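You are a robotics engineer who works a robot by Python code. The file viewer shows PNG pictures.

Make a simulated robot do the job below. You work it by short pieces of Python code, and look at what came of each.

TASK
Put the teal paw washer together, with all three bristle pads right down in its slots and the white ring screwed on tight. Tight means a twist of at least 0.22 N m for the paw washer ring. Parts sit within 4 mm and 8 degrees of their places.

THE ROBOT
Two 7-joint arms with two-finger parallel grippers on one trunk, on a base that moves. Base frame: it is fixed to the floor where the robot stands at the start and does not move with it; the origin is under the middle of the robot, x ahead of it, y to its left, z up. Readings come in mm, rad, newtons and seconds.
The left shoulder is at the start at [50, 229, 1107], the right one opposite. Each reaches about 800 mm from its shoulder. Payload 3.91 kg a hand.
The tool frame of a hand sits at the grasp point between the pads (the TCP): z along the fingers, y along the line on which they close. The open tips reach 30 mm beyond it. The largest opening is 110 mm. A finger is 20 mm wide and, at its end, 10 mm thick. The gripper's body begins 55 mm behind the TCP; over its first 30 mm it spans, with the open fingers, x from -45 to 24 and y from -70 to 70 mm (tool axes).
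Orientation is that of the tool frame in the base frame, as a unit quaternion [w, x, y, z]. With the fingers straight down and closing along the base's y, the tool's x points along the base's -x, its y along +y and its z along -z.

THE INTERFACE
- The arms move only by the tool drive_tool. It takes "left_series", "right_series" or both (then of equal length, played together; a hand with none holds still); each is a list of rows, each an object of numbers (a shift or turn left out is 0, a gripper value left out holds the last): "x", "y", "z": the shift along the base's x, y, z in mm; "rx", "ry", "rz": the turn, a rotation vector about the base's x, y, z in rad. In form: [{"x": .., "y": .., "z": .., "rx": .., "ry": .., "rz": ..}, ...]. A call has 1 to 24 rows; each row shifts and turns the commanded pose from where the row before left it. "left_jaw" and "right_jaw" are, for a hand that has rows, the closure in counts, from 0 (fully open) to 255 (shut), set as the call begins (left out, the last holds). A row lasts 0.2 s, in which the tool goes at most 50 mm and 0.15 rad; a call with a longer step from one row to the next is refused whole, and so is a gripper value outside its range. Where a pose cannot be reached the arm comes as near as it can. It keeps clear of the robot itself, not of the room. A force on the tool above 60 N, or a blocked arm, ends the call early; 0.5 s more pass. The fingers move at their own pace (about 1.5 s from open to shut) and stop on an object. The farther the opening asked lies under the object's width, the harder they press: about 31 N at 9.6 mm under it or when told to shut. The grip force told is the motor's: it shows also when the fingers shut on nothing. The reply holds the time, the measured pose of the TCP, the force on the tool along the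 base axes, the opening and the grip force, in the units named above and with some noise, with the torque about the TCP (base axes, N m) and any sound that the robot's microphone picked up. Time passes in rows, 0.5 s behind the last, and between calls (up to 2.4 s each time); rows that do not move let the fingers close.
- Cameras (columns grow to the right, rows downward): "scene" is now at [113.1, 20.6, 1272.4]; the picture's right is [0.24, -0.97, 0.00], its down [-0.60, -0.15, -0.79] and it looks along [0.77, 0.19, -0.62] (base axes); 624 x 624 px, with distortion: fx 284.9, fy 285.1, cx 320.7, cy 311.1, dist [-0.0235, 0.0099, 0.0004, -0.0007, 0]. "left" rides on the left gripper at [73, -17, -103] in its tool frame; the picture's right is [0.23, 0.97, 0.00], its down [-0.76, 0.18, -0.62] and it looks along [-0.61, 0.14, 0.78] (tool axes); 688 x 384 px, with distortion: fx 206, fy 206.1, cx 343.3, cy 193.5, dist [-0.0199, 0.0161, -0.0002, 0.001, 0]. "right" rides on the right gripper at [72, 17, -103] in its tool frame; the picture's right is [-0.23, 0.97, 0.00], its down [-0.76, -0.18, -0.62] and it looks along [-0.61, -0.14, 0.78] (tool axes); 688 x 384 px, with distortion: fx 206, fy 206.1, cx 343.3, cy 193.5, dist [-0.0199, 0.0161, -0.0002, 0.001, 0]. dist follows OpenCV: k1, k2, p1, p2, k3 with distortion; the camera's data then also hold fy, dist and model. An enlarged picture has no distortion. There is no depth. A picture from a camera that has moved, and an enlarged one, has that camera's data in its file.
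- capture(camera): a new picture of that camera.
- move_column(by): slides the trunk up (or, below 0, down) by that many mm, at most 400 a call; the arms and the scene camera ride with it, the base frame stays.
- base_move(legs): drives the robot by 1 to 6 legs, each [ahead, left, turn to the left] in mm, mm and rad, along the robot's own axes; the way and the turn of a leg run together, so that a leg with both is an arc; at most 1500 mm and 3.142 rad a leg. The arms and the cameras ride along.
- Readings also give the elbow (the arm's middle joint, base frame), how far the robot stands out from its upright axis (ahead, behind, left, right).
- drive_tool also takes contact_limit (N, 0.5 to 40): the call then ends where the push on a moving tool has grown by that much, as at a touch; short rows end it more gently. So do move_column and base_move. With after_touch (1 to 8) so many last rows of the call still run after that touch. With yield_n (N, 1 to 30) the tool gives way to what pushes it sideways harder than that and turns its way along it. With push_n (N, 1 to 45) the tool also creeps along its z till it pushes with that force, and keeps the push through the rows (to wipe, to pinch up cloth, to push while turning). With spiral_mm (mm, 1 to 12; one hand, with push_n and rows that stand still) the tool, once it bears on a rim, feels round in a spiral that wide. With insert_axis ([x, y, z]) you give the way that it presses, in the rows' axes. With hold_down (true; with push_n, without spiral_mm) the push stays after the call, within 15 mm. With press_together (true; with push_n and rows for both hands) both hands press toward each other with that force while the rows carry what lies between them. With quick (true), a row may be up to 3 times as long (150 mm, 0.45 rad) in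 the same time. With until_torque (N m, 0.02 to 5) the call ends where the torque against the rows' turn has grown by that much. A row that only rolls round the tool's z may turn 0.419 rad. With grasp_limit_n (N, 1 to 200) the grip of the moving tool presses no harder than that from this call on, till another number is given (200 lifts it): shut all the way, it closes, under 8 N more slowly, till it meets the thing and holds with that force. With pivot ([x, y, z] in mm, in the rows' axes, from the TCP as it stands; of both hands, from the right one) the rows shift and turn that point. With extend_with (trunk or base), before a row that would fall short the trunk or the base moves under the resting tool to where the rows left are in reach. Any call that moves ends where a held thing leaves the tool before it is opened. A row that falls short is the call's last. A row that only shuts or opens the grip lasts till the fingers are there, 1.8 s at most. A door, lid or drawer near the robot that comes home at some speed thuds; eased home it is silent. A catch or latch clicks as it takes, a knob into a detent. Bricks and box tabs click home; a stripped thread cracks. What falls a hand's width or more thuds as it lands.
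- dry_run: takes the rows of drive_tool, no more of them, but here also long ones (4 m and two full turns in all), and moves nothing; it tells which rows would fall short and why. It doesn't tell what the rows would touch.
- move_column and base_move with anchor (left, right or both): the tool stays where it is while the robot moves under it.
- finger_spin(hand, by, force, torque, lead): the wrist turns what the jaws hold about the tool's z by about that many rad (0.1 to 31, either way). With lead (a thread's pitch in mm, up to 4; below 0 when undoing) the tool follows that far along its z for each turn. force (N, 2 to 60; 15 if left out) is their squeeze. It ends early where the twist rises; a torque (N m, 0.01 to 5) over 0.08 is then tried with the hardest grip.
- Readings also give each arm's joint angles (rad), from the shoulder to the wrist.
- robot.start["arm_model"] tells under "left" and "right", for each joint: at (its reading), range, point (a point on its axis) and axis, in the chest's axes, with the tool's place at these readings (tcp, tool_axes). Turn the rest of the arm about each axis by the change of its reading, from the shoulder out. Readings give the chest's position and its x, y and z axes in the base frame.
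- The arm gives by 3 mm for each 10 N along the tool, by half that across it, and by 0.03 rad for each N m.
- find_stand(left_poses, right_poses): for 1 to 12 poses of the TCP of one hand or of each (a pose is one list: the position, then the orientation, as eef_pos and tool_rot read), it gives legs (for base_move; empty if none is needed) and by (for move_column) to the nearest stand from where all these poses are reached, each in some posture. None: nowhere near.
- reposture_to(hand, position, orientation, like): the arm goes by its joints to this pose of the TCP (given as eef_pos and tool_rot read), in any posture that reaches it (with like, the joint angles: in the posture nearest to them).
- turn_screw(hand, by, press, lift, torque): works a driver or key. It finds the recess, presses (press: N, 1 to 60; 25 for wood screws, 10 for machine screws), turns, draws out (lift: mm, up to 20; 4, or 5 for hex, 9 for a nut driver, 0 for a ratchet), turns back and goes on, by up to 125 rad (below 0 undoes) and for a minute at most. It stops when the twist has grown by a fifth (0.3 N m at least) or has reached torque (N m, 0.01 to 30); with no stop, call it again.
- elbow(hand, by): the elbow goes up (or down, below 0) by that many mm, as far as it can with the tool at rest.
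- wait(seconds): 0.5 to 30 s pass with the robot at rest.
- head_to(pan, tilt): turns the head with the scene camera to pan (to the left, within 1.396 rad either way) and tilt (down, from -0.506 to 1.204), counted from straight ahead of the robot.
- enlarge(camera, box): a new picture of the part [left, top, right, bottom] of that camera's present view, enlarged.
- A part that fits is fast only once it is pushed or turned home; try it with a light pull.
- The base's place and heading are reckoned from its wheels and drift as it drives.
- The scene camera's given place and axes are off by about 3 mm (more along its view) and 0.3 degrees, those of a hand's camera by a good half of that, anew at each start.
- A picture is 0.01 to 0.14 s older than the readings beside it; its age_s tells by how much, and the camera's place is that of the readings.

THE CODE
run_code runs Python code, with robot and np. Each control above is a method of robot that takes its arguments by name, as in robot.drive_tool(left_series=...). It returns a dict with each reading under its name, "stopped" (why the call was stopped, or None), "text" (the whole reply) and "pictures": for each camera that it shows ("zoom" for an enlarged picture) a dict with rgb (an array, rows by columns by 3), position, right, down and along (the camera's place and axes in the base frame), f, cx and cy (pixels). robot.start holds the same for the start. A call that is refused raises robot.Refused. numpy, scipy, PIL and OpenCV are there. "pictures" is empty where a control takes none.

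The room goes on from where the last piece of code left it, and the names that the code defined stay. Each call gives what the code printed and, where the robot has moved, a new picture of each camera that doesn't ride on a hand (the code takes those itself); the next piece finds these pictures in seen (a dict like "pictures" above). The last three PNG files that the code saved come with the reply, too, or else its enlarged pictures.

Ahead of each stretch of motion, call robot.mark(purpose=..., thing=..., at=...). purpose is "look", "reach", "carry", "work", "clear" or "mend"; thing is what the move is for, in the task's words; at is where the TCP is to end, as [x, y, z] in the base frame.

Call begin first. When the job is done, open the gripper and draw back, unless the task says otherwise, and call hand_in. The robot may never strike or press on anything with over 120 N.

Request:
begin()

```text
The code runs in /workdir/runs/start0.
clock: 0.0
left_eef_pos: [337.1, 245.2, 1053.5]
left_tool_rot: [0.0, -0.001, 1.0, -0.001]
left_wrist_force: [0.3, 0.4, 0.0]
left_wrist_torque: [-0.01, -0.02, -0.01]
left_finger_gap: 110.1
left_finger_force: 0.1
left_joint angles: [-0.372, 2.238, 0.667, 2.178, -0.953, 1.377, -2.25]
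left_elbow: [138.8, 465.5, 1288.0]
right_eef_pos: [408.1, -82.0, 1125.7]
right_tool_rot: [0.0, 0.0, 1.0, 0.0]
right_wrist_force: [0.7, 0.0, -0.6]
right_wrist_torque: [0.02, 0.01, 0.01]
right_finger_gap: 109.8
right_finger_force: 0.0
right_joint angles: [1.812, 0.426, -1.196, 1.665, -1.281, 2.011, -1.794]
right_elbow: [327.4, -342.9, 1183.4]
trunk travel left (down, up): [-327.0, 176.0]
robot x, y, heading: [1.1, 1.3, -0.002]
stands out: [453.0, 295.0, 538.0, 407.0]
chest position: [0.9, -0.4, 1106.5]
chest axes: [[1.0, 0.0, 0.0], [0.0, 1.0, 0.0], [0.0, 0.0, 1.0]]
head pan, tilt: [0.241, 0.663]
at 0 s; pictures: scene
```

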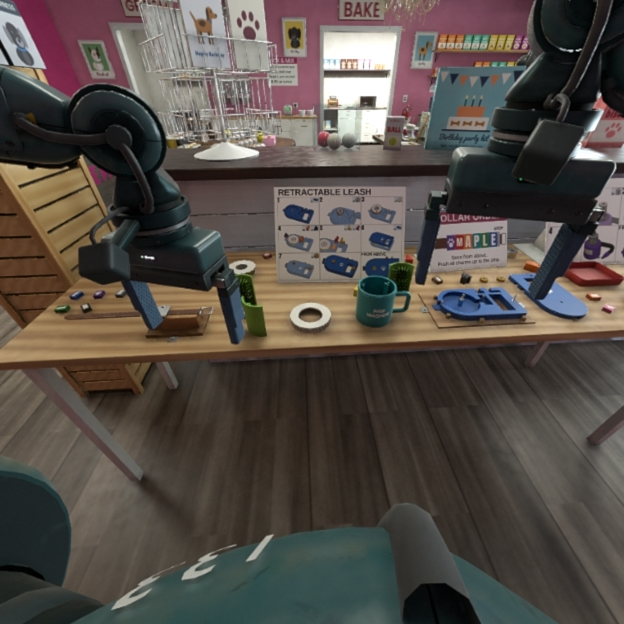

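```python
from PIL import Image
import cv2, json
def save(p,name,scale=1):
    im=Image.fromarray(p['rgb'])
    if scale!=1: im=im.resize((int(im.width*scale),int(im.height*scale)),Image.LANCZOS)
    im.save(name)
print(robot.start.keys())
print({k:(v if k!='rgb' else v.shape) for k,v in robot.start['pictures']['scene'].items()})
z1=robot.enlarge(camera='scene',box=[200,200,440,370])
print(z1['text'])
z1=z1['pictures']['zoom']
print({k:(v if k!='rgb' else v.shape) for k,v in z1.items()})
save(z1,'z1.png')
l0=robot.capture(camera='left')['pictures']['left']; r0=robot.capture(camera='right')['pictures']['right']
save(l0,'l0.png',2); save(r0,'r0.png',2)
print(robot.start['arm_model'])
```

```text
dict_keys(['stopped', 'text', 'clock', 'left_eef_pos', 'left_tool_rot', 'left_wrist_force', 'left_wrist_torque', 'left_finger_gap', 'left_finger_force', 'left_joint angles', 'left_elbow', 'right_eef_pos', 'right_tool_rot', 'right_wrist_force', 'right_wrist_torque', 'right_finger_gap', 'right_finger_force', 'right_joint angles', 'right_elbow', 'trunk travel left (down, up)', 'robot x, y, heading', 'stands out', 'chest position', 'chest axes', 'head pan, tilt', 'pictures', 'arm_model'])
{'position': array([ 113.1,   20.6, 1272.4]), 'right': array([ 0.2393, -0.9709,  0.    ]), 'down': array([-0.5975, -0.1473, -0.7882]), 'along': array([ 0.7653,  0.1886, -0.6154]), 'f': 284.9, 'cx': 320.7, 'cy': 311.1, 'fy': 285.1, 'dist': array([-0.0235,  0.0099,  0.0004, -0.0007,  0.    ]), 'model': 'radial', 'age_s': 0.038, 'rgb': (624, 624, 3)}
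2.58 times; it has an f, cx and cy of its own
{'position': array([ 113.1,   20.6, 1272.4]), 'right': array([ 0.2393, -0.9709,  0.    ]), 'down': array([-0.5975, -0.1473, -0.7882]), 'along': array([ 0.7653,  0.1886, -0.6154]), 'f': 735.3, 'cx': 313.4, 'cy': 380.0, 'age_s': 0.038, 'rgb': (624, 624, 3)}
{'left': {'at': [-0.37176, 2.23804, 0.66654, 2.17817, -0.9533, 1.37724, -2.25025], 'range': [[-1.15192, 2.96706], [-0.40143, 2.56563], [-2.56563, 2.56563], [0.03491, 2.51327], [-2.86234, 2.86234], [-2.00713, 2.00713], [-3.00197, 3.00197]], 'point': [[50.0, 164.6, 0.0], [50.0, 229.0, 0.0], [70.9, 302.1, 53.6], [137.8, 464.9, 182.1], [211.2, 400.2, 175.0], [337.3, 244.7, 135.9], [337.3, 244.7, 80.9]], 'axis': [[0.0, -1.0, 0.0], [0.9317, 0.0, -0.3632], [-0.2247, -0.7855, -0.5766], [0.3518, 0.4864, -0.7998], [-0.6179, 0.7625, 0.1919], [0.777, 0.6295, 0.0006], [-0.0007, -0.0001, 1.0]], 'slides': [False, False, False, False, False, False, False], 'tcp': [337.4, 244.7, -54.1], 'tool_axes': [[-1.0, -0.0014, -0.0007], [-0.0014, 1.0, 0.0001], [0.0007, 0.0001, -1.0]]}, 'right': {'at': [1.81113, 0.42516, -1.1952, 1.66487, -1.2816, 2.00992, -1.79455], 'range': [[-1.15192, 2.96706], [-0.40143, 2.56563], [-2.56563, 2.56563], [0.03491, 2.51327], [-2.86234, 2.86234], [-2.00713, 2.00713], [-3.00197, 3.00197]], 'point': [[50.0, -164.6, 0.0], [50.0, -229.0, 0.0], [132.3, -267.4, 20.2], [330.0, -339.9, 76.2], [367.4, -261.8, 122.2], [408.4, -81.8, 208.9], [408.4, -81.8, 153.9]], 'axis': [[0.0, -1.0, 0.0], [0.2381, 0.0, -0.9712], [0.8848, -0.4125, 0.2169], [-0.3684, -0.3342, 0.8675], [0.201, 0.8825, 0.4253], [-0.975, 0.222, 0.0001], [-0.0001, 0.0001, -1.0]], 'slides': [False, False, False, False, False, False, False], 'tcp': [408.4, -81.8, 18.9], 'tool_axes': [[-1.0, 0.0002, 0.0001], [0.0002, 1.0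, 0.0001], [-0.0001, 0.0001, -1.0]]}}
at 0 s; pictures: z1.png, l0.png, r0.png
```

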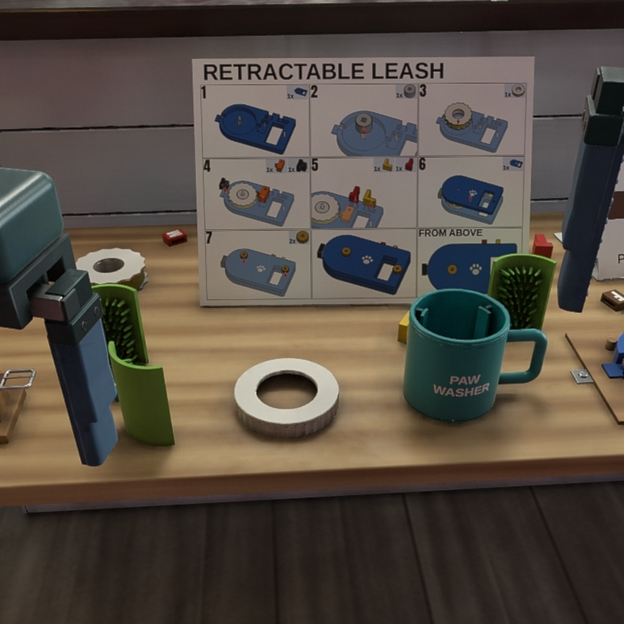

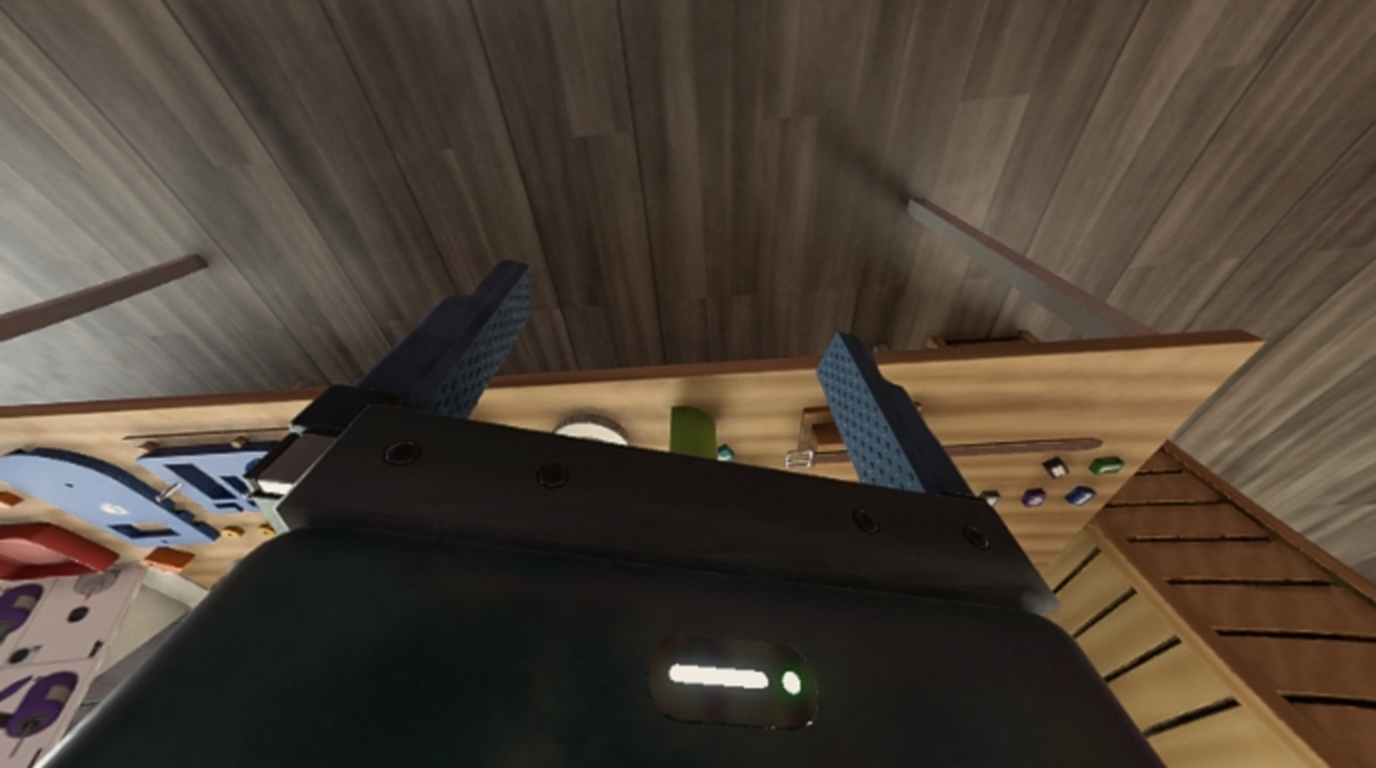

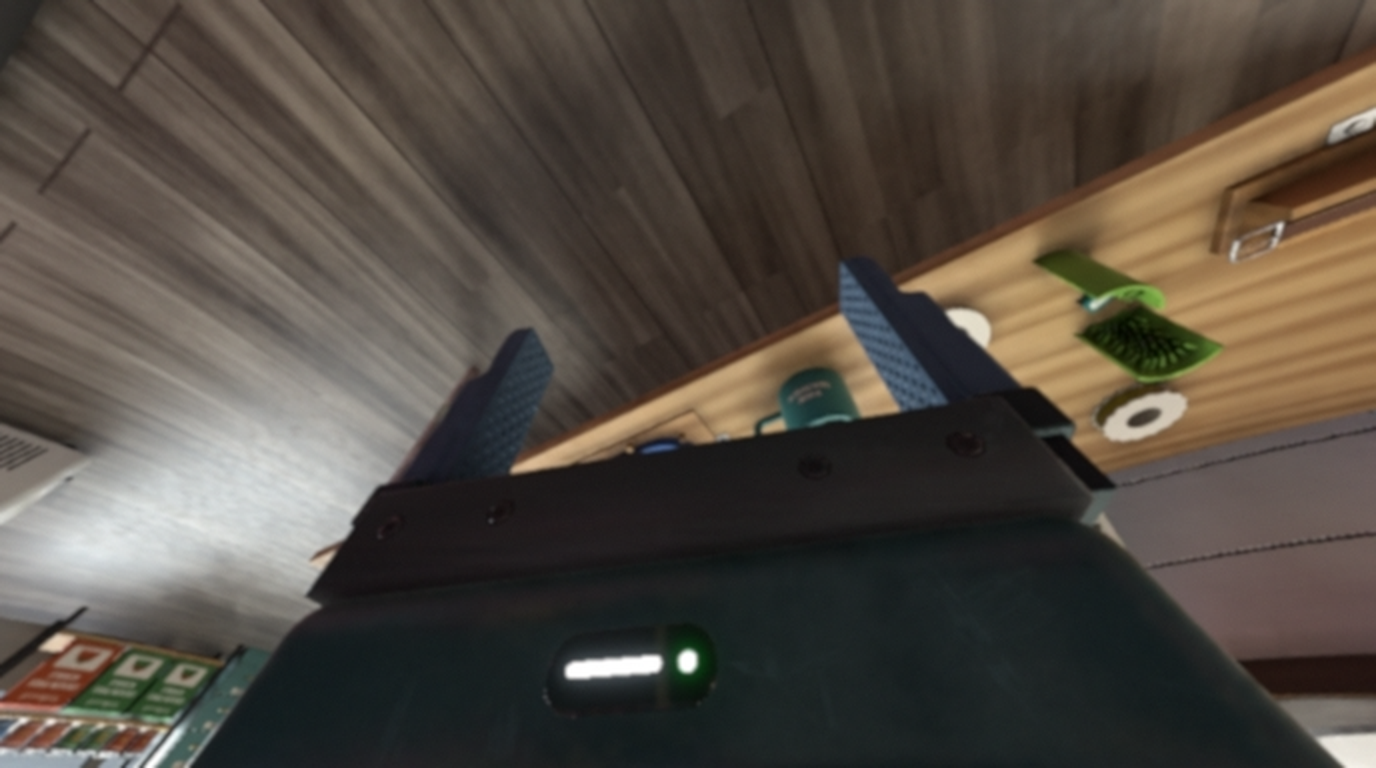

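```python
def zoom(cam,box,name=None,scale=1):
    p=robot.enlarge(camera=cam,box=box)['pictures']['zoom']
    if name: save(p,name,scale)
    return p
zc=zoom('scene',[340,245,430,335],'zc.png',1.6)
zp=zoom('scene',[205,255,295,345],'zp.png',1.6)
zr=zoom('scene',[265,270,355,360],'zr.png',1.6)
for p in (zc,zp,zr): print(p['f'],p['cx'],p['cy'],p['rgb'].shape)
```

```text
1962.2 -133.3 458.2 (624, 624, 3)
1965.8 801.4 389.2 (624, 624, 3)
1973.0 386.0 284.9 (624, 624, 3)
at 0 s; pictures: zc.png, zp.png, zr.png
```

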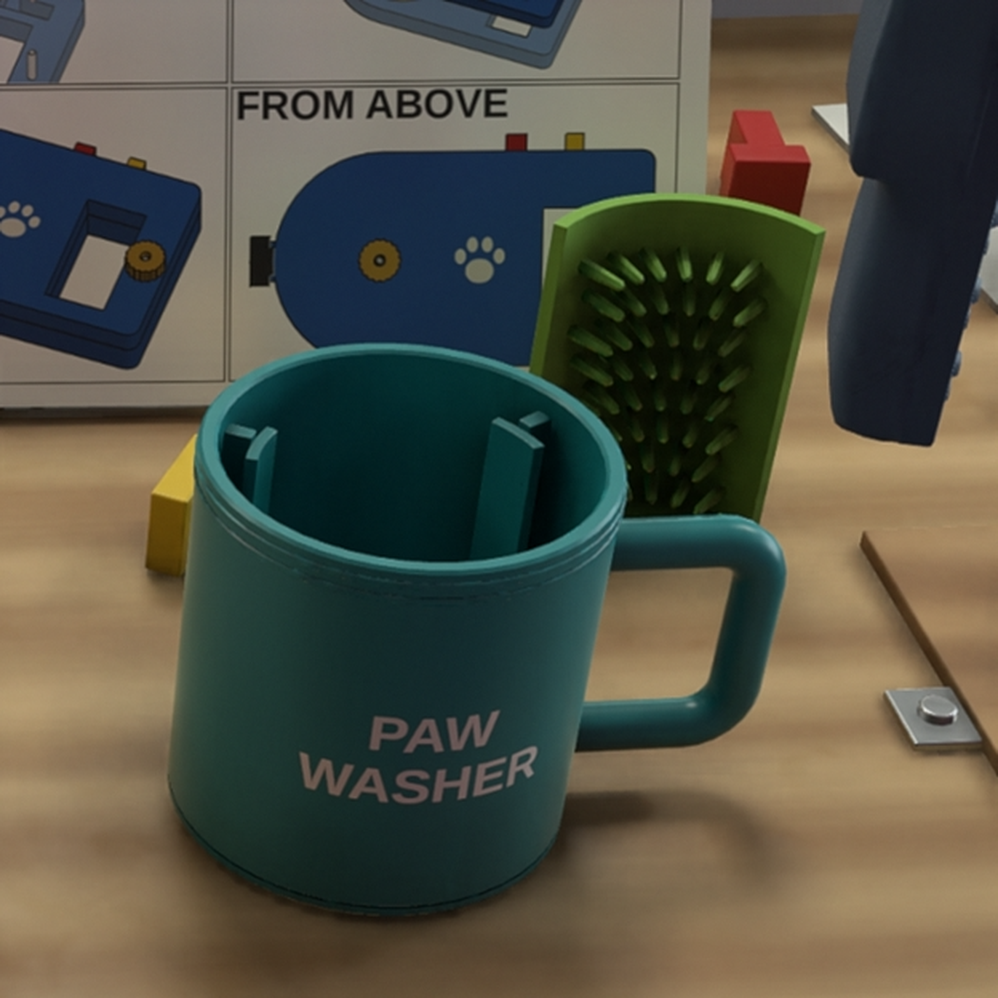

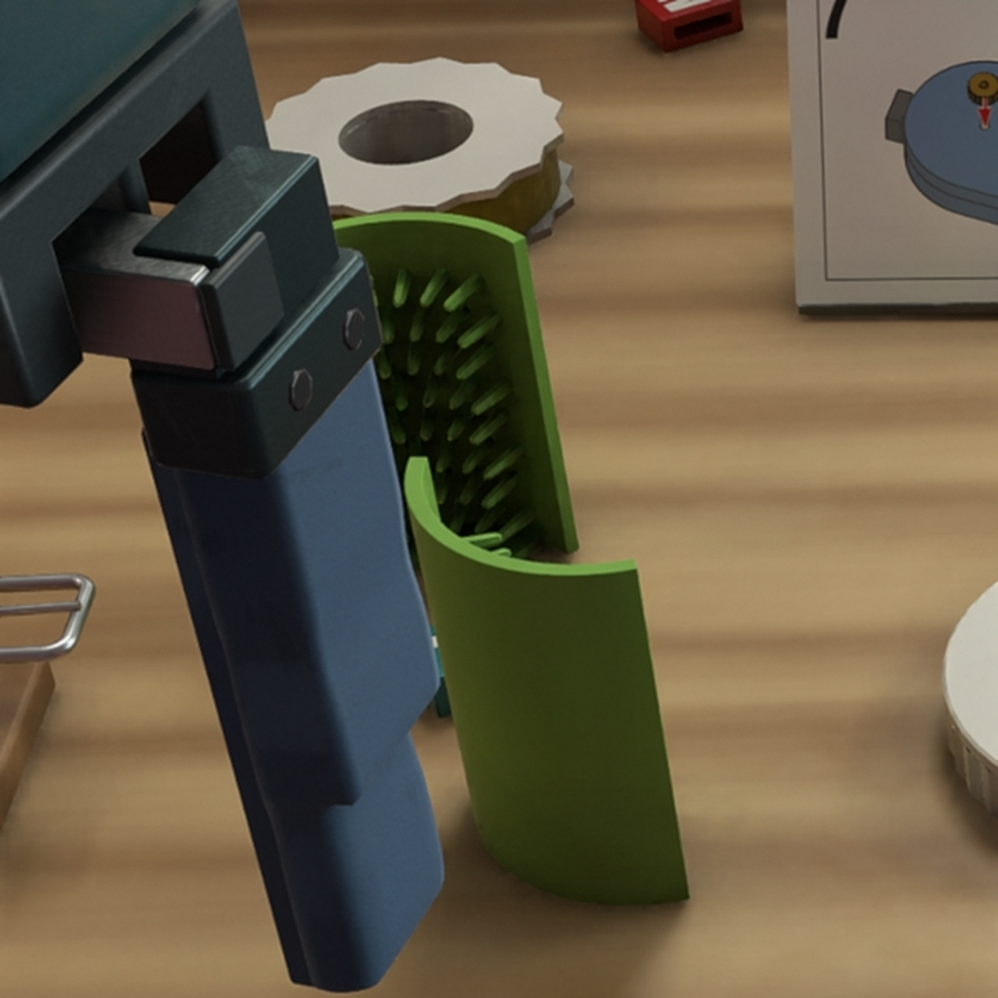

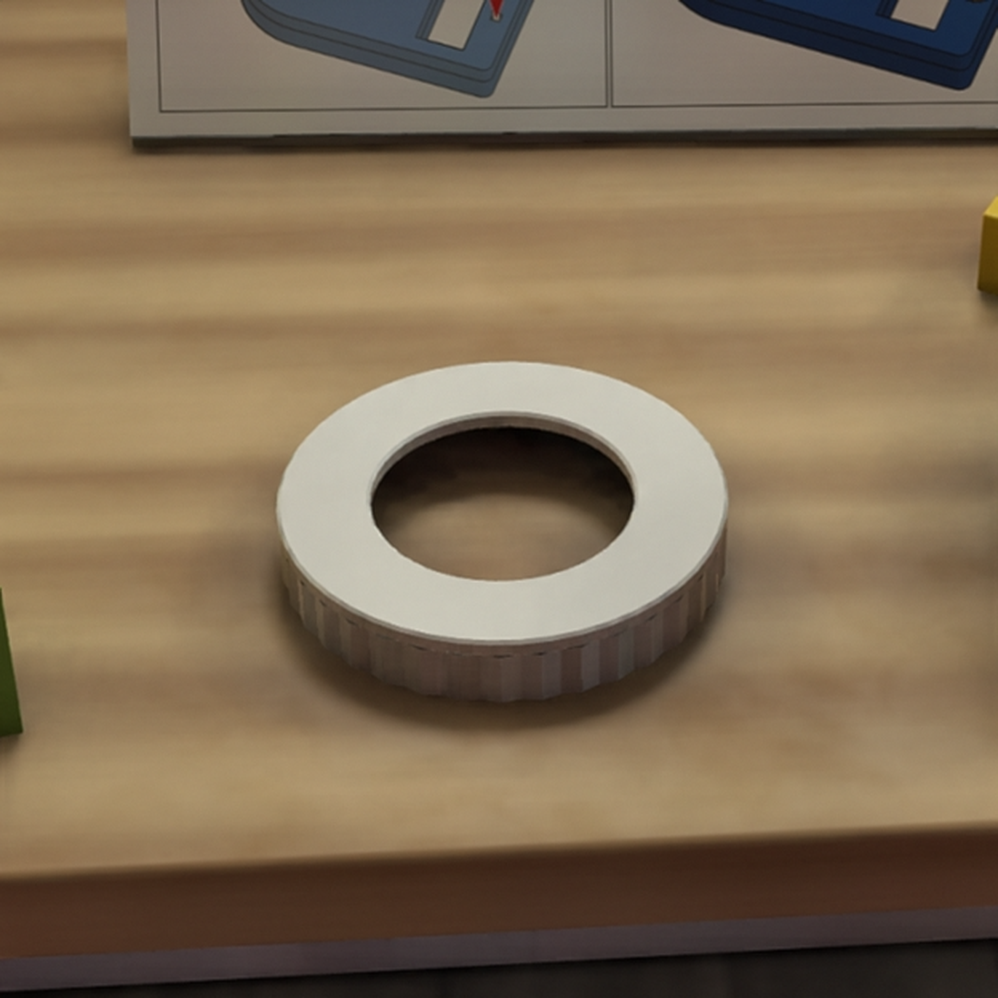

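```python
zr1=zoom('right',[500,100,620,220],'zr1.png',1.6)
zr2=zoom('right',[360,150,450,240],'zr2.png',1.6)
zl1=zoom('left',[270,165,380,275],'zl1.png',1.6)
for p in (zr1,zr2,zl1): print({k:(v if k!='rgb' else v.shape) for k,v in p.items()})
```

```text
{'position': array([ 334.9,  -65.1, 1229.7]), 'right': array([2.269e-01, 9.739e-01, 9.000e-04]), 'down': array([ 0.7612, -0.178 ,  0.6236]), 'along': array([ 0.6075, -0.1408, -0.7817]), 'f': 654.0, 'cx': -336.8, 'cy': 297.6, 'age_s': 0.041, 'rgb': (382, 688, 3)}
{'position': array([ 334.9,  -65.1, 1229.7]), 'right': array([2.269e-01, 9.739e-01, 9.000e-04]), 'down': array([ 0.7612, -0.178 ,  0.6236]), 'along': array([ 0.6075, -0.1408, -0.7817]), 'f': 871.9, 'cx': 82.0, 'cy': 184.5, 'age_s': 0.041, 'rgb': (382, 688, 3)}
{'position': array([ 264.9,  225.8, 1156.1]), 'right': array([-2.291e-01,  9.734e-01, -1.000e-04]), 'down': array([0.7611, 0.1792, 0.6234]), 'along': array([ 0.6069,  0.1427, -0.7819]), 'f': 712.7, 'cx': 407.8, 'cy': 98.7, 'age_s': 0.022, 'rgb': (382, 688, 3)}
at 0 s; pictures: zr1.png, zr2.png, zl1.png
```

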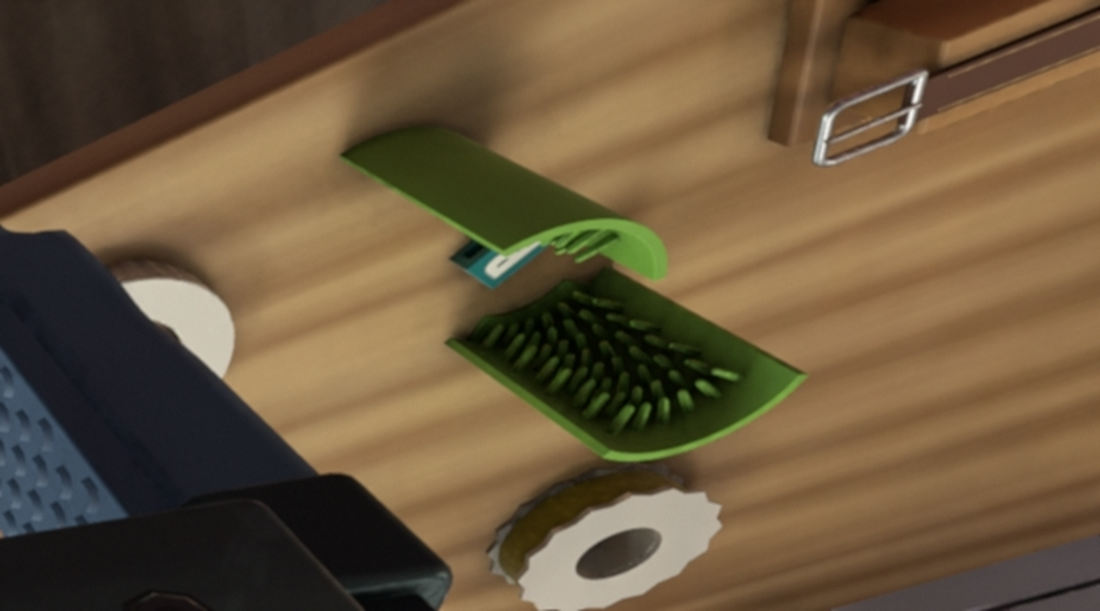

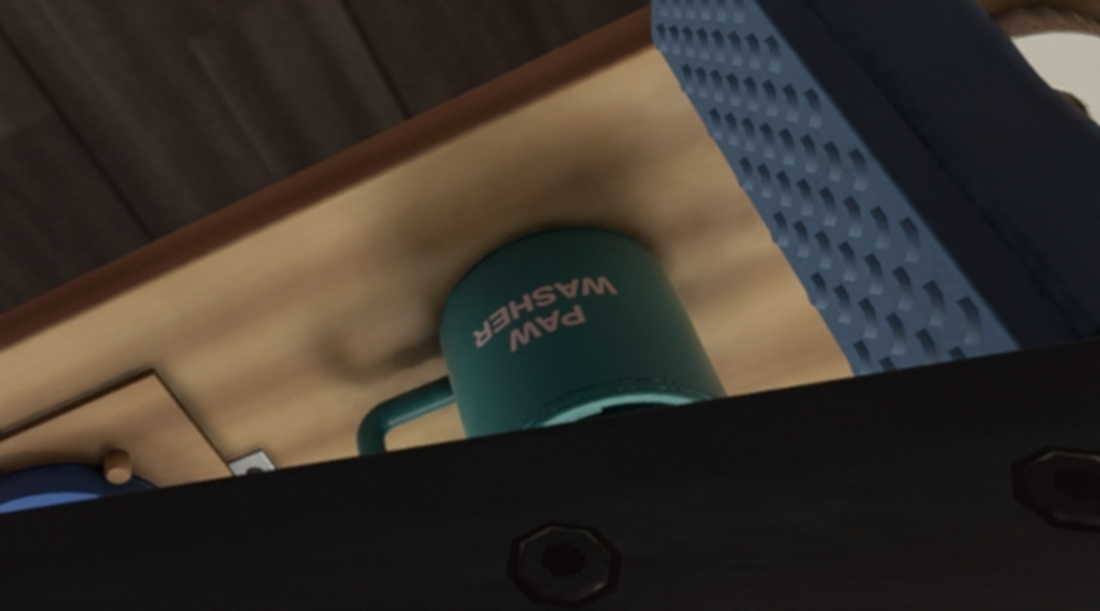

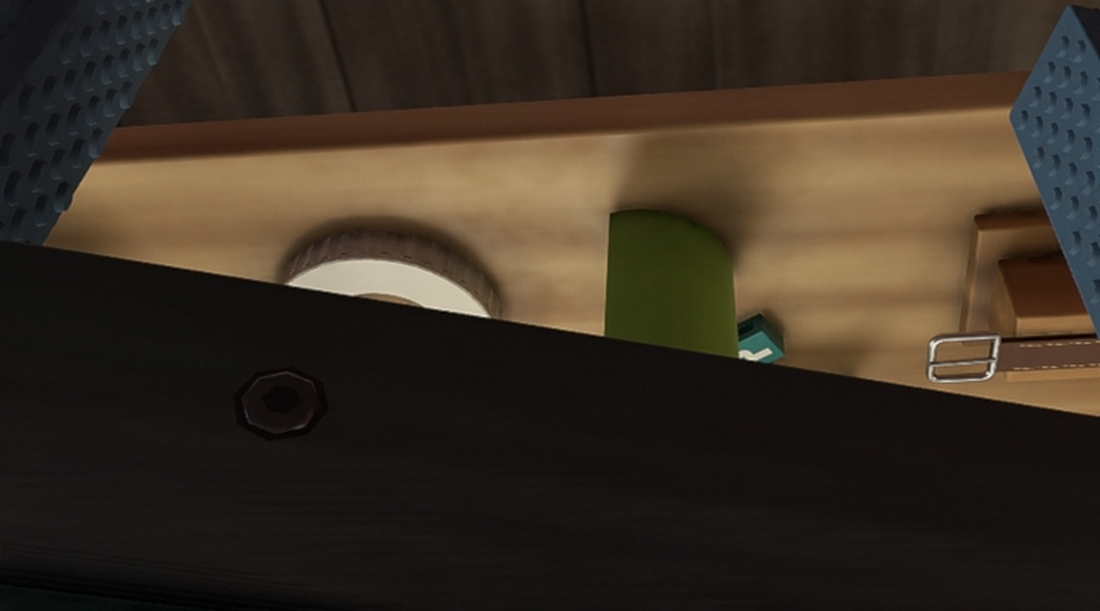

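```python
from scipy.spatial.transform import Rotation as Rot
from scipy.optimize import least_squares
np.set_printoptions(precision=3,suppress=True,linewidth=160)
def ray(p,u,v,s=1.0):
    u=(u+0.5)/s-0.5; v=(v+0.5)/s-0.5
    if 'dist' in p and p.get('dist') is not None:
        K=np.array([[p['f'],0,p['cx']],[0,p.get('fy',p['f']),p['cy']],[0,0,1]])
        x,y=cv2.undistortPoints(np.array([[[u,v]]],float),K,np.array(p['dist']))[0,0]
    else:
        x=(u-p['cx'])/p['f']; y=(v-p['cy'])/p['f']
    d=x*np.array(p['right'])+y*np.array(p['down'])+np.array(p['along'])
    return np.array(p['position'],float),d/np.linalg.norm(d)
def proj(p,P,s=1.0):
    P=np.atleast_2d(P)-np.array(p['position'])
    c=np.stack([P@np.array(p['right']),P@np.array(p['down']),P@np.array(p['along'])],1)
    if 'dist' in p and p.get('dist') is not None:
        K=np.array([[p['f'],0,p['cx']],[0,p.get('fy',p['f']),p['cy']],[0,0,1]])
        uv=cv2.projectPoints(c.reshape(-1,1,3),np.zeros(3),np.zeros(3),K,np.array(p['dist']))[0][:,0]
    else:
        uv=np.stack([p['f']*c[:,0]/c[:,2]+p['cx'],p['f']*c[:,1]/c[:,2]+p['cy']],1)
    return (uv+0.5)*s-0.5
def tri(rays):
    A=np.zeros((3,3));b=np.zeros(3)
    for o,d in rays:
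        M=np.eye(3)-np.outer(d,d);A+=M;b+=M@o
    P=np.linalg.solve(A,b)
    return P,[round(float(np.linalg.norm(np.cross(P-o,d))),2) for o,d in rays]
def onz(p,u,v,z,s=1.0):
    o,d=ray(p,u,v,s); return o+d*(z-o[2])/d[2]
S=1.6
print('A bot R',tri([ray(zp,689,898,S),ray(zr1,341,155,S),ray(zl1,610,213,S)]))
print('A top R outer',tri([ray(zp,637,572,S),ray(zr1,505,252,S)]))
print('A top L',tri([ray(zp,409,458,S),ray(zr1,667,277,S)]))
print('A top L inner',tri([ray(zp,427,457,S),ray(zr1,654,279,S)]))
print('B top R outer',tri([ray(zp,526,238,S),ray(zr1,606,458,S)]))
print('B bot R',tri([ray(zp,578,549,S),ray(zr1,445,342,S)]))
print('spool hole',tri([ray(zp,406,132,S),ray(zr1,618,553,S)]))
```

```text
A bot R (array([604.677, 285.169, 766.071]), [1.9, 0.93, 1.21])
A top R outer (array([604.661, 284.484, 863.133]), [1.12, 1.12])
A top L (array([631.55 , 351.001, 863.049]), [1.65, 1.65])
A top L inner (array([630.938, 345.867, 864.119]), [2.09, 2.09])
B top R outer (array([725.956, 365.702, 863.687]), [1.38, 1.38])
B bot R (array([724.636, 365.095, 767.632]), [1.76, 1.76])
spool hole (array([884.175, 489.597, 790.522]), [2.34, 2.34])
at 0 s; pictures: none, as the robot has not moved
```

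```python
ZT=766.5
sc0=robot.start['pictures']['scene']
print('edge',onz(zr,0,872,ZT,S),onz(zr,990,822,ZT,S),onz(sc0,0,363,ZT),onz(sc0,620,332,ZT))
print('card',onz(z1,200,307,ZT),onz(z1,410,303,ZT))
def fitcirc(pts):
    pts=np.array(pts)[:,:2]
    r=least_squares(lambda q:np.linalg.norm(pts-q[:2],axis=1)-q[2],[*pts.mean(0),40]); return r.x,np.round(r.fun,1)
for z in (850,860,864,868,872):
    print(z,'rim out',fitcirc([onz(zc,u,v,z,S) for u,v in [(195,450),(230,387),(300,352),(380,343),(470,354),(560,388),(626,470),(610,522),(540,562),(440,573),(330,558),(240,517)]]))
print('bottom',fitcirc([onz(zc,u,v,ZT,S) for u,v in [(169,785),(185,830),(240,880),(310,908),(390,917),(470,905),(530,870),(558,825)]]))
for z in (782,786,790):
    print('ring',fitcirc([onz(zr,u,v,z,S) for u,v in [(277,510),(310,435),(400,378),(510,361),(620,380),(700,435),(728,505),(700,570),(610,625),(490,643),(380,625),(300,570)]]))
    print('ring in',fitcirc([onz(zr,u,v,z,S) for u,v in [(368,495),(400,440),(505,410),(600,435),(637,490),(600,552),(500,581),(405,555)]]))
print('ring bottom',onz(zr,500,701,ZT,S))
for n,(u,v) in dict(CL=(554,222),CLi=(568,227),CR=(824,229),CRi=(812,235),Cm=(680,193),Cmi=(680,201)).items(): print(n,onz(zc,u,v,863.5,S))
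print('handle',onz(zc,760,540,845,S))
```

```text
edge [563.092 273.282 766.5  ] [631.534  61.463 766.5  ] [368.054 863.631 766.5  ] [ 846.443 -624.415  766.5  ]
card [854.989 353.026 766.5  ] [928.931  93.204 766.5  ]
850 rim out (array([784.373,  27.659,  52.36 ]), array([ 0.6, -1. ,  0. ,  0.2, -0.1,  0.2, -0.1,  0.3,  0. , -0.9, -0.1,  0.8]))
860 rim out (array([768.481,  27.492,  51.12 ]), array([ 0.6, -1. ,  0. ,  0.2, -0.1,  0.2, -0.1,  0.3,  0. , -0.9, -0.1,  0.8]))
864 rim out (array([762.124,  27.425,  50.624]), array([ 0.6, -1. ,  0. ,  0.2, -0.1,  0.2, -0.1,  0.3,  0. , -0.8, -0.1,  0.8]))
868 rim out (array([755.767,  27.358,  50.129]), array([ 0.6, -1. ,  0. ,  0.2, -0.1,  0.2, -0.1,  0.3,  0. , -0.8, -0.1,  0.8]))
872 rim out (array([749.411,  27.291,  49.633]), array([ 0.5, -1. ,  0. ,  0.2, -0.1,  0.2, -0.1,  0.3,  0. , -0.8, -0.1,  0.8]))
bottom (array([754.448,  27.401,  49.252]), array([-0.3, -0. ,  0.4,  0.3, -0.2, -0.2, -0.4,  0.5]))
ring (array([700.859, 194.948,  55.977]), array([-0.1, -0.5,  0.4,  0.3,  0.1, -0.7,  0.1,  0.5, -0. , -0.4,  0.4,  0.1]))
ring in (array([701.918, 195.325,  33.723]), array([-0.4,  0.3,  0.1, -0.1, -0.2,  0. ,  0.4, -0.2]))
ring (array([696.065, 193.525,  55.52 ]), array([-0.1, -0.5,  0.4,  0.3,  0.1, -0.7,  0.1,  0.5, -0. , -0.4,  0.3,  0.1]))
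ring in (array([697.115, 193.9  ,  33.448]), array([-0.4,  0.3,  0.1, -0.1, -0.2,  0. ,  0.4, -0.2]))
ring (array([691.271, 192.103,  55.063]), array([-0.1, -0.5,  0.4,  0.3,  0.1, -0.7,  0.1,  0.5, -0. , -0.4,  0.3,  0.1]))
ring in (array([692.312, 192.474,  33.172]), array([-0.4,  0.3,  0.1, -0.1, -0.2,  0. ,  0.4, -0.2]))
ring bottom [644.035 180.203 766.5  ]
CL [886.47  -0.05 863.5 ]
CLi [884.579  -3.819 863.5  ]
CR [899.792 -70.105 863.5  ]
CRi [895.66  -66.966 863.5  ]
Cm [911.098 -32.417 863.5  ]
Cmi [906.478 -32.514 863.5  ]
handle [773.814 -57.228 845.   ]
at 0 s; pictures: none, as the robot has not moved
```

```python
AM=robot.start['arm_model']
def fk(side,q,full=False):
    m=AM[side]; R=np.eye(3); t=np.zeros(3); pts=[]
    for i in range(7):
        a=np.array(m['axis'][i]);a=a/np.linalg.norm(a); p=np.array(m['point'][i])
        pts.append(R@p+t)
        Ri=Rot.from_rotvec(a*(q[i]-m['at'][i])).as_matrix()
        t=t+R@(p-Ri@p); R=R@Ri
    P=R@np.array(m['tcp'])+t; Rt=R@np.array(m['tool_axes']).T
    return (P,Rt,np.array(pts)) if full else (P,Rt)
def ik(side,P,Rt,q0,w=2.0):
    rg=np.array(AM[side]['range']); q0=np.clip(q0,rg[:,0]+0.02,rg[:,1]-0.02)
    def f(q):
        p,r=fk(side,q); return np.r_[p-P,300*Rot.from_matrix(r@Rt.T).as_rotvec(),w*(q-q0)]
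    r=least_squares(f,q0,bounds=(rg[:,0]+0.01,rg[:,1]-0.01))
    return r.x,np.linalg.norm(r.fun[:6])
def Rz(a): return Rot.from_rotvec([0,0,a]).as_matrix()
RD=np.diag([-1.,1,-1])
def Rdown(ydeg): return Rz(np.radians(ydeg-90))@RD   # tool y at this azimuth
cup0=np.array([754.8,27.4])
for z in (846,850,854,858,862):
    o=[]
    for (u,v) in [(543,413),(517,430),(498,420),(541,446),(227,430),(262,440)]:
        P=onz(zc,u,v,z,S)[:2]-cup0; o.append((round(np.linalg.norm(P),1),round(np.degrees(np.arctan2(P[1],P[0])),1)))
    print(z,[tuple(map(float,x)) for x in o])
print('B L',onz(zr1,807,375,864,S),onz(zr1,606,458,864,S))
hd=np.radians(17.8); n=np.array([np.cos(hd),np.sin(hd),0]); t=np.array([-np.sin(hd),np.cos(hd),0])
def test(bn,bt,cz=1106.5):
    B=bn*n+bt*t+[0,0,cz]; Rb=Rz(hd)
    def go(side,q,P,R,name):
        q,e=ik(side,Rb.T@(np.array(P)-B),Rb.T@R,q)
        if name: print(side,name,q,round(e,1),'elbow',fk(side,q,True)[2][3].round())
        return q
    q=np.array(AM['left']['at'])
    for name,P,y in [('A',[603,324,878],158),('Aup',[720,50,1000],148),('Ain',[720,50,900],148),('',[720,200,1000],90),('B',[722,405,878],30),('Bup',[790,47,1000],28),('Bin',[790,47,900],28)]:
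        q=go('left',q,P,Rdown(y),name)
    q=np.array(AM['right']['at'])
    for name,P,y in [('C',[908,-32,878],191),('Cup',[908,-32,1000],191),('Cin',[755,-15,900],88)]:
        q=go('right',q,P,Rdown(y),name)
    h=np.radians(-77); hv=np.array([np.cos(h),np.sin(h),0])
    for el in (60,30):
        zt=-hv*np.cos(np.radians(el))+np.array([0,0,-np.sin(np.radians(el))]); yt=np.cross(hv,[0,0,1.]); 
        R=np.stack([np.cross(yt,zt),yt,zt],1); 
        q=go('right',q,np.r_[cup0,825]+hv*100,R,f'handle{el} x={R[:,0]}')
    q=np.array(AM['right']['at'])
    for el in (60,30):
        zt=-hv*np.cos(np.radians(el))+np.array([0,0,-np.sin(np.radians(el))]); yt=-np.cross(hv,[0,0,1.]); 
        R=np.stack([np.cross(yt,zt),yt,zt],1); 
        q=go('right',q,np.r_[cup0,825]+hv*100,R,f'handle{el} x={R[:,0]}')
test(270,-160)
```

```text
846 [(70.0, -26.1), (58.7, -25.1), (60.2, -19.4), (56.4, -33.6), (58.2, 52.2), (49.6, 48.1)]
850 [(64.0, -28.6), (52.8, -28.0), (54.0, -21.6), (51.0, -37.3), (54.1, 57.2), (45.2, 53.7)]
854 [(58.2, -31.5), (47.0, -31.5), (47.9, -24.3), (45.9, -42.0), (50.5, 63.0), (41.4, 60.4)]
858 [(52.5, -35.0), (41.5, -36.0), (41.9, -27.8), (41.2, -47.8), (47.5, 69.6), (38.3, 68.4)]
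862 [(47.1, -39.4), (36.3, -41.8), (36.2, -32.5), (37.0, -55.0), (45.2, 76.9), (36.1, 77.5)]
B L [693.842 425.747 864.   ] [723.947 363.374 864.   ]
left A [-0.801  2.353  0.42   2.015 -1.25   0.901 -1.461] 0.0 elbow [224. 443. 143.]
left Aup [-1.142  2.556  1.361  1.947 -1.239  1.301 -1.131] 100.8 elbow [296. 384. 108.]
left Ain [-1.142  2.556  1.119  2.023 -1.342  1.053 -1.118] 117.3 elbow [298. 385. 104.]
left B [-0.897  2.556  0.229  1.948 -1.891  0.462 -2.992] 145.2 elbow [266. 397. 148.]
left Bup [-1.142  2.556  1.349  1.995 -1.395  1.213 -2.992] 157.4 elbow [297. 384. 108.]
left Bin [-1.142  2.556  1.116  2.05  -1.518  0.988 -2.992] 167.9 elbow [298. 386. 104.]
right C [ 2.072  0.247 -2.556  1.752 -1.602  0.646 -2.992] 141.5 elbow [ 324. -294.  131.]
right Cup [ 1.967  0.486 -1.936  1.775 -1.571  1.307 -2.992] 171.2 elbow [ 314. -357.  103.]
right Cin [ 1.891  0.435 -2.025  1.758 -1.329  1.219 -1.584] 0.0 elbow [ 327. -343.   82.]
right handle60 x=[ 0.195 -0.844 -0.5  ] [ 1.96   0.616 -2.556  2.033 -1.912  0.241 -2.992] 69.9 elbow [ 296. -399.   83.]
right handle30 x=[ 0.112 -0.487 -0.866] [ 1.793  0.774 -2.556  1.689 -2.766 -0.618 -2.298] 0.1 elbow [ 277. -438.   34.]
right handle60 x=[-0.195  0.844  0.5  ] [ 1.102  0.898 -1.341  1.811 -1.559  1.079 -0.689] 0.0 elbow [ 238. -459.  -90.]
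right handle30 x=[-0.112  0.487  0.866] [ 0.719  0.947 -1.022  1.689 -1.058  0.889 -1.284] 0.0 elbow [ 186. -471. -140.]
at 0 s; pictures: none, as the robot has not moved
```

```python
def q2R(q): return Rot.from_quat([q[1],q[2],q[3],q[0]]).as_matrix()
def R2q(R):
    q=Rot.from_matrix(R).as_quat(); return [float(q[3]),float(q[0]),float(q[1]),float(q[2])]
def row(dp,rv=(0,0,0)): return dict(x=float(dp[0]),y=float(dp[1]),z=float(dp[2]),rx=float(rv[0]),ry=float(rv[1]),rz=float(rv[2]))
def rows_between(poses):
    return [row(b[0]-a[0],Rot.from_matrix(b[1]@a[1].T).as_rotvec()) for a,b in zip(poses[:-1],poses[1:])]
st=robot.start
def dry(bn,bt):
    B=bn*n+bt*t; Rb=Rz(hd)
    L=[([603,324,920],158),([603,324,878],158),([603,324,1000],158),([720,50,1000],148),([720,50,900],148),([720,50,950],148),([720,200,950],90),([722,405,920],30),([722,405,878],30),([722,405,1000],30),([790,47,1000],22),([790,47,900],22)]
    poses=[(np.array(st['left_eef_pos']),q2R(st['left_tool_rot']))]+[(Rb.T@(np.array(P)-B),Rb.T@Rdown(y)) for P,y in L]
    r=robot.dry_run(left_series=rows_between(poses)); print(bn,bt,'L',r['text'])
    L=[([908,-32,950],191),([908,-32,878],191),([908,-32,1000],191),([755,-15,1000],82),([755,-15,900],82)]
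    poses=[(np.array(st['right_eef_pos']),q2R(st['right_tool_rot']))]+[(Rb.T@(np.array(P)-B),Rb.T@Rdown(y)) for P,y in L]
    r=robot.dry_run(right_series=rows_between(poses)); print(bn,bt,'R',r['text'])
    return r
r=dry(290,-200); print(r.keys()); dry(290,-300); dry(310,-400);
for s_ in ('left','right'):
    P,R,pts=fk(s_,AM[s_]['at'],True); print(np.linalg.norm(pts[3]-pts[1]),np.linalg.norm(pts[5]-pts[3]))
```

```text
290 -200 L left hand would fall short: row 4, 5, 6, 7, 8, 9, 10, 11, 12 (row 4: joint 1, 2 at its end (1 is at the shoulder); short by 75.0 mm and 0.052 rad; another posture of the arm reaches the last pose; with extend_with the robot looks for a place from which the rows are in reach)
290 -200 R right hand would fall short: row 1, 2, 3, 4 (row 1: joint 7 at its end (1 is at the shoulder); short by 89.0 mm and 0.541 rad; another posture of the arm reaches the last pose; with extend_with the robot looks for a place from which the rows are in reach)
dict_keys(['stopped', 'text', 'right hand would fall short', 'pictures'])
290 -300 L left hand would fall short: row 8, 9, 10, 11, 12 (row 8: joint 1, 7 at its end (1 is at the shoulder); short by 163.0 mm and 0.82 rad; another posture of the arm reaches the last pose; with extend_with the robot looks for a place from which the rows are in reach)
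290 -300 R right hand would fall short: row 1, 2, 3, 4 (row 1: joint 7 at its end (1 is at the shoulder); short by 86.0 mm and 0.506 rad; another posture of the arm reaches the last pose; with extend_with the robot looks for a place from which the rows are in reach)
310 -400 L left hand would fall short: row 8, 9, 10, 11, 12 (row 8: joint 7 at its end (1 is at the shoulder); short by 195.0 mm and 0.977 rad; another posture of the arm reaches the last pose; with extend_with the robot looks for a place from which the rows are in reach)
310 -400 R right hand would fall short: row 1, 2, 3, 4 (row 1: joint 7 at its end (1 is at the shoulder); short by 86.0 mm and 0.454 rad; another posture of the arm reaches the last pose; with extend_with the robot looks for a place from which the rows are in reach)
310.6735585787757 300.70372461943333
310.6529413992406 300.61846250687927
at 0 s; pictures: scene
```

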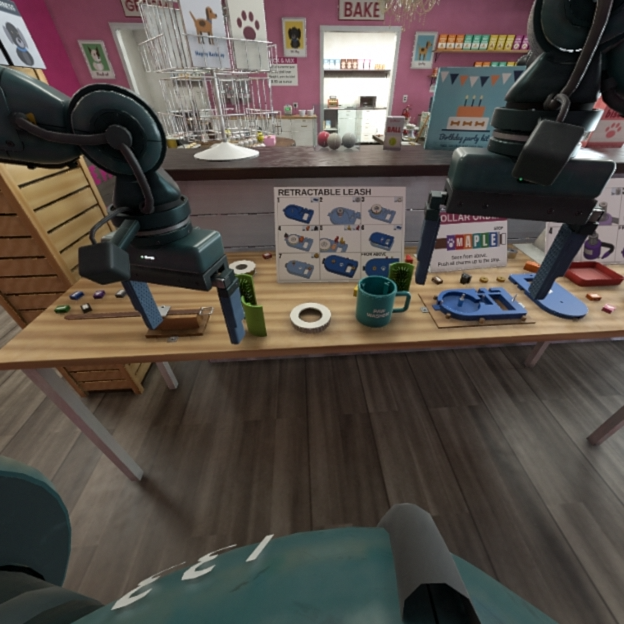

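```python
def yawrows(seq,P0,y0,B,hdg):
    Rb=Rz(hdg); rows=[]; p=np.array(P0,float); y=y0
    for P,yy in seq:
        Pn=Rb.T@(np.array(P,float)-B); yn=yy-np.degrees(hdg)
        rows.append(row(Pn-p,[0,0,np.radians(yn-y)])); p=Pn;y=yn
    return rows
def dry(bn,bt):
    B=bn*n+bt*t
    L=[([603,324,920],158),([603,324,878],158),([603,324,1000],158),([720,50,1000],140),([720,50,900],140),([720,50,950],140),([722,405,920],210),([722,405,878],210),([722,405,1000],210),([795,42,1000],200),([795,42,890],200)]
    print(bn,bt,'L',robot.dry_run(left_series=yawrows(L,st['left_eef_pos'],90,B,hd))['text'])
    L=[([697,238,900],240),([697,238,800],270),([697,238,920],300)]+[([755-44*np.cos(np.radians(a)),27-44*np.sin(np.radians(a)),888],a) for a in range(370,60,-30)]
    print(bn,bt,'ring',robot.dry_run(left_series=yawrows(L,st['left_eef_pos'],90,B,hd))['text'])
    L=[([908,-32,950],11),([908,-32,878],11),([908,-32,1000],11),([748,-15,1000],-100),([748,-15,890],-100)]
    print(bn,bt,'R',robot.dry_run(right_series=yawrows(L,st['right_eef_pos'],90,B,hd))['text'])
for b in [(290,-300),(300,-340),(310,-380),(330,-340)]: dry(*b)
```

```text
290 -300 L left hand would fall short: row 10, 11 (row 10: joint 1, 2 at its end (1 is at the shoulder); short by 51.0 mm and 0.017 rad; another posture of the arm reaches the last pose; with extend_with the robot looks for a place from which the rows are in reach)
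290 -300 ring left hand would fall short: row 4, 5, 6, 7, 8, 9, 10, 11, 12, 13, 14 (row 4: joint 1, 2 at its end (1 is at the shoulder); short by 28.0 mm and 0.157 rad; another posture of the arm reaches the last pose; with extend_with the robot looks for a place from which the rows are in reach)
290 -300 R every row is in reach
300 -340 L left hand would fall short: row 11 (row 11: joint 1, 2 at its end (1 is at the shoulder); short by 86.0 mm and 0.0 rad; another posture of the arm reaches the last pose; with extend_with the robot looks for a place from which the rows are in reach)
300 -340 ring left hand would fall short: row 9, 10, 11, 12, 13, 14 (row 9: joint 1, 2 at its end (1 is at the shoulder); short by 15.0 mm and 0.314 rad; another posture of the arm reaches the last pose; with extend_with the robot looks for a place from which the rows are in reach)
300 -340 R every row is in reach
310 -380 L every row is in reach
310 -380 ring left hand would fall short: row 11, 12, 13 (row 11: joint 1, 2 at its end (1 is at the shoulder); short by 13.0 mm and 0.279 rad; another posture of the arm reaches the last pose; with extend_with the robot looks for a place from which the rows are in reach)
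310 -380 R every row is in reach
330 -340 L left hand would fall short: row 11 (row 11: joint 1, 2 at its end (1 is at the shoulder); short by 24.0 mm and 0.0 rad; another posture of the arm reaches the last pose; with extend_with the robot looks for a place from which the rows are in reach)
330 -340 ring left hand would fall short: row 10, 11, 12, 13, 14 (row 10: joint 1, 2 at its end (1 is at the shoulder); short by 21.0 mm and 0.454 rad; another posture of the arm reaches the last pose; with extend_with the robot looks for a place from which the rows are in reach)
330 -340 R every row is in reach
at 0 s; pictures: scene
```

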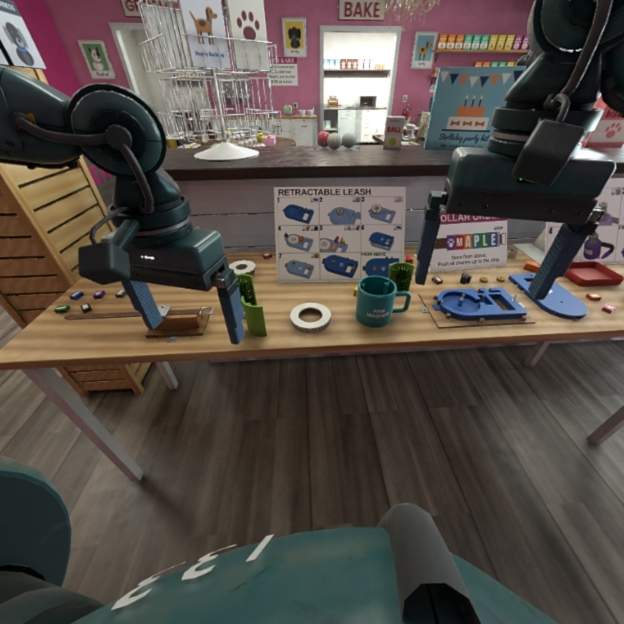

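```python
def Rhandle(hdeg,el):
    h=np.radians(hdeg); hv=np.array([np.cos(h),np.sin(h),0])
    zt=-hv*np.cos(np.radians(el))+np.array([0,0,-np.sin(np.radians(el))]); yt=-np.cross(hv,[0,0,1.])
    return np.stack([np.cross(yt,zt),yt,zt],1),hv
for b in [(300,-410),(310,-420),(320,-440),(295,-440)]:
    dry(*b)
    B=b[0]*n+b[1]*t; Rb=Rz(hd); R,hv=Rhandle(-77,30)
    poses=[(np.array(st['right_eef_pos']),q2R(st['right_tool_rot'])),(Rb.T@(np.r_[cup0,860]+hv*160-B),Rb.T@R),(Rb.T@(np.r_[cup0,825]+hv*95-B),Rb.T@R)]
    print('handle',robot.dry_run(right_series=rows_between(poses))['text'])
for u,v in [(140,478),(592,441),(533,362)]:
    P=onz(sc0,u,v,0); print('leg',P@n,P@t)
```

```text
300 -410 L every row is in reach
300 -410 ring every row is in reach
300 -410 R right hand would fall short: row 3 (row 3: joint 2 at its end (1 is at the shoulder); short by 11.0 mm and 0.0 rad; another posture of the arm reaches the last pose; with extend_with the robot looks for a place from which the rows are in reach)
handle every row is in reach
310 -420 L every row is in reach
310 -420 ring every row is in reach
310 -420 R right hand would fall short: row 5 (row 5: the arm would meet the other arm; short by 104.0 mm and 0.0 rad; another posture of the arm reaches the last pose; with extend_with the robot looks for a place from which the rows are in reach)
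handle every row is in reach
320 -440 L every row is in reach
320 -440 ring every row is in reach
320 -440 R right hand would fall short: row 2, 3, 4, 5 (row 2: joint 2 at its end (1 is at the shoulder); short by 12.0 mm and 0.0 rad; the last pose is in reach with the trunk moved by 50.0 mm; with extend_with the robot looks for a place from which the rows are in reach)
handle every row is in reach
295 -440 L left hand would fall short: row 7, 8, 9 (row 7: joint 1 at its end (1 is at the shoulder); short by 6.0 mm and 0.017 rad; another posture of the arm reaches the last pose; with extend_with the robot looks for a place from which the rows are in reach)
295 -440 ring every row is in reach
295 -440 R right hand would fall short: row 1, 2, 3, 4 (row 1: joint 2 at its end (1 is at the shoulder); short by 24.0 mm and 0.122 rad; another posture of the arm reaches the last pose; with extend_with the robot looks for a place from which the rows are in reach)
handle every row is in reach
leg 663.7986108233287 702.3847074098774
leg 680.2163908355745 -1313.7810470897114
leg 1161.352166969224 -1357.199811166982
at 0 s; pictures: scene
```

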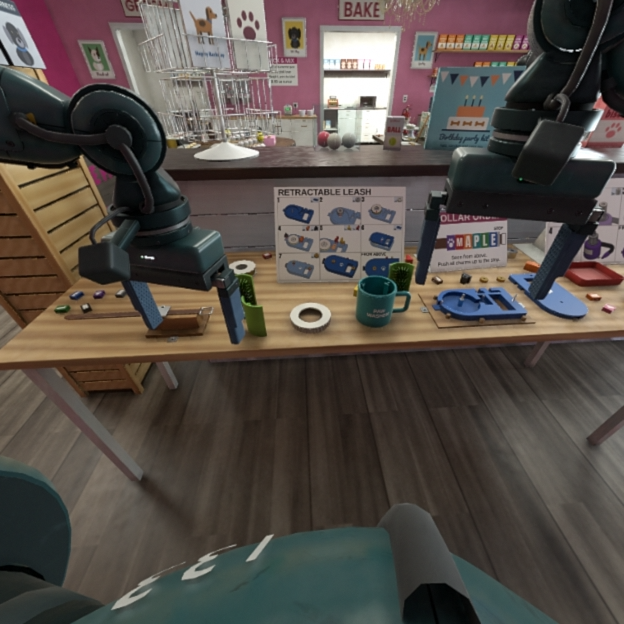

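```python
for b in [(325,-385),(330,-400),(340,-390),(340,-410)]:
    dry(*b)
```

```text
325 -385 L every row is in reach
325 -385 ring every row is in reach
325 -385 R every row is in reach
330 -400 L every row is in reach
330 -400 ring every row is in reach
330 -400 R right hand would fall short: row 5 (row 5: the arm would meet the other arm; short by 111.0 mm and 0.035 rad; the last pose is in reach with the trunk moved by 50.0 mm; with extend_with the robot looks for a place from which the rows are in reach)
340 -390 L every row is in reach
340 -390 ring every row is in reach
340 -390 R right hand would fall short: row 5 (row 5: the arm would meet the other arm; short by 89.0 mm and 0.0 rad; the last pose is in reach with the trunk moved by 50.0 mm; with extend_with the robot looks for a place from which the rows are in reach)
340 -410 L every row is in reach
340 -410 ring every row is in reach
340 -410 R right hand would fall short: row 4, 5 (row 4: the arm would meet the other arm; short by 20.0 mm and 0.244 rad; the last pose is in reach with the trunk moved by 100.0 mm; with extend_with the robot looks for a place from which the rows are in reach)
at 0 s; pictures: scene
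```

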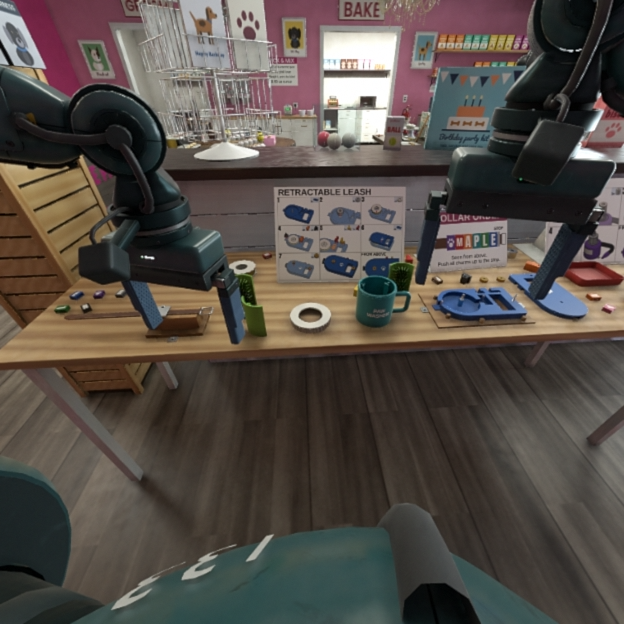

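```python
print('thing right',onz(r0,85,458,0,2))
B=330*n-390*t
d=B-np.array([1.1,1.3,0]); th=hd+0.002
v=Rz(-(th/2-0.002))@d/(np.sin(th/2)/(th/2))
print(v)
robot.mark(purpose='reach',thing='teal paw washer and its bristle pads',at=[float(x) for x in B+Rz(hd)@np.array(st['left_eef_pos'])])
st=robot.base_move(legs=[[float(v[0]),float(v[1]),float(th)]])
print(st['text'])
l1=robot.capture(camera='left')['pictures']['left']; r1=robot.capture(camera='right')['pictures']['right']
save(l1,'l1.png',2); save(r1,'r1.png',2)
```

```text
thing right [ 1079.28  -2894.348     0.   ]
[ 386.986 -336.347    0.   ]
clock: 3.6
left_eef_pos: [673.8, 68.9, 1052.4]
left_tool_rot: [0.0, -0.154, 0.988, 0.001]
left_wrist_force: [-0.1, -0.2, 0.5]
left_wrist_torque: [-0.02, -0.01, 0.01]
left_finger_gap: 110.1
left_finger_force: 0.1
left_joint angles: [-0.372, 2.238, 0.667, 2.178, -0.953, 1.377, -2.25]
left_elbow: [416.0, 221.0, 1291.5]
right_eef_pos: [841.6, -218.6, 1126.6]
right_tool_rot: [0.0, -0.153, 0.988, 0.0]
right_wrist_force: [0.1, 0.1, 0.1]
right_wrist_torque: [-0.01, -0.01, 0.0]
right_finger_gap: 109.8
right_finger_force: 0.1
right_joint angles: [1.812, 0.426, -1.196, 1.665, -1.281, 2.011, -1.794]
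right_elbow: [848.8, -489.1, 1184.9]
trunk travel left (down, up): [-327.0, 176.0]
robot x, y, heading: [428.5, -268.4, 0.308]
stands out: [453.0, 295.0, 538.0, 407.0]
chest position: [428.4, -266.5, 1107.0]
chest axes: [[0.9526, 0.3041, 0.0003], [-0.3041, 0.9526, -0.0003], [-0.0004, 0.0002, 1.0]]
head pan, tilt: [0.241, 0.663]
at 4 s; pictures: scene, l1.png, r1.png
```

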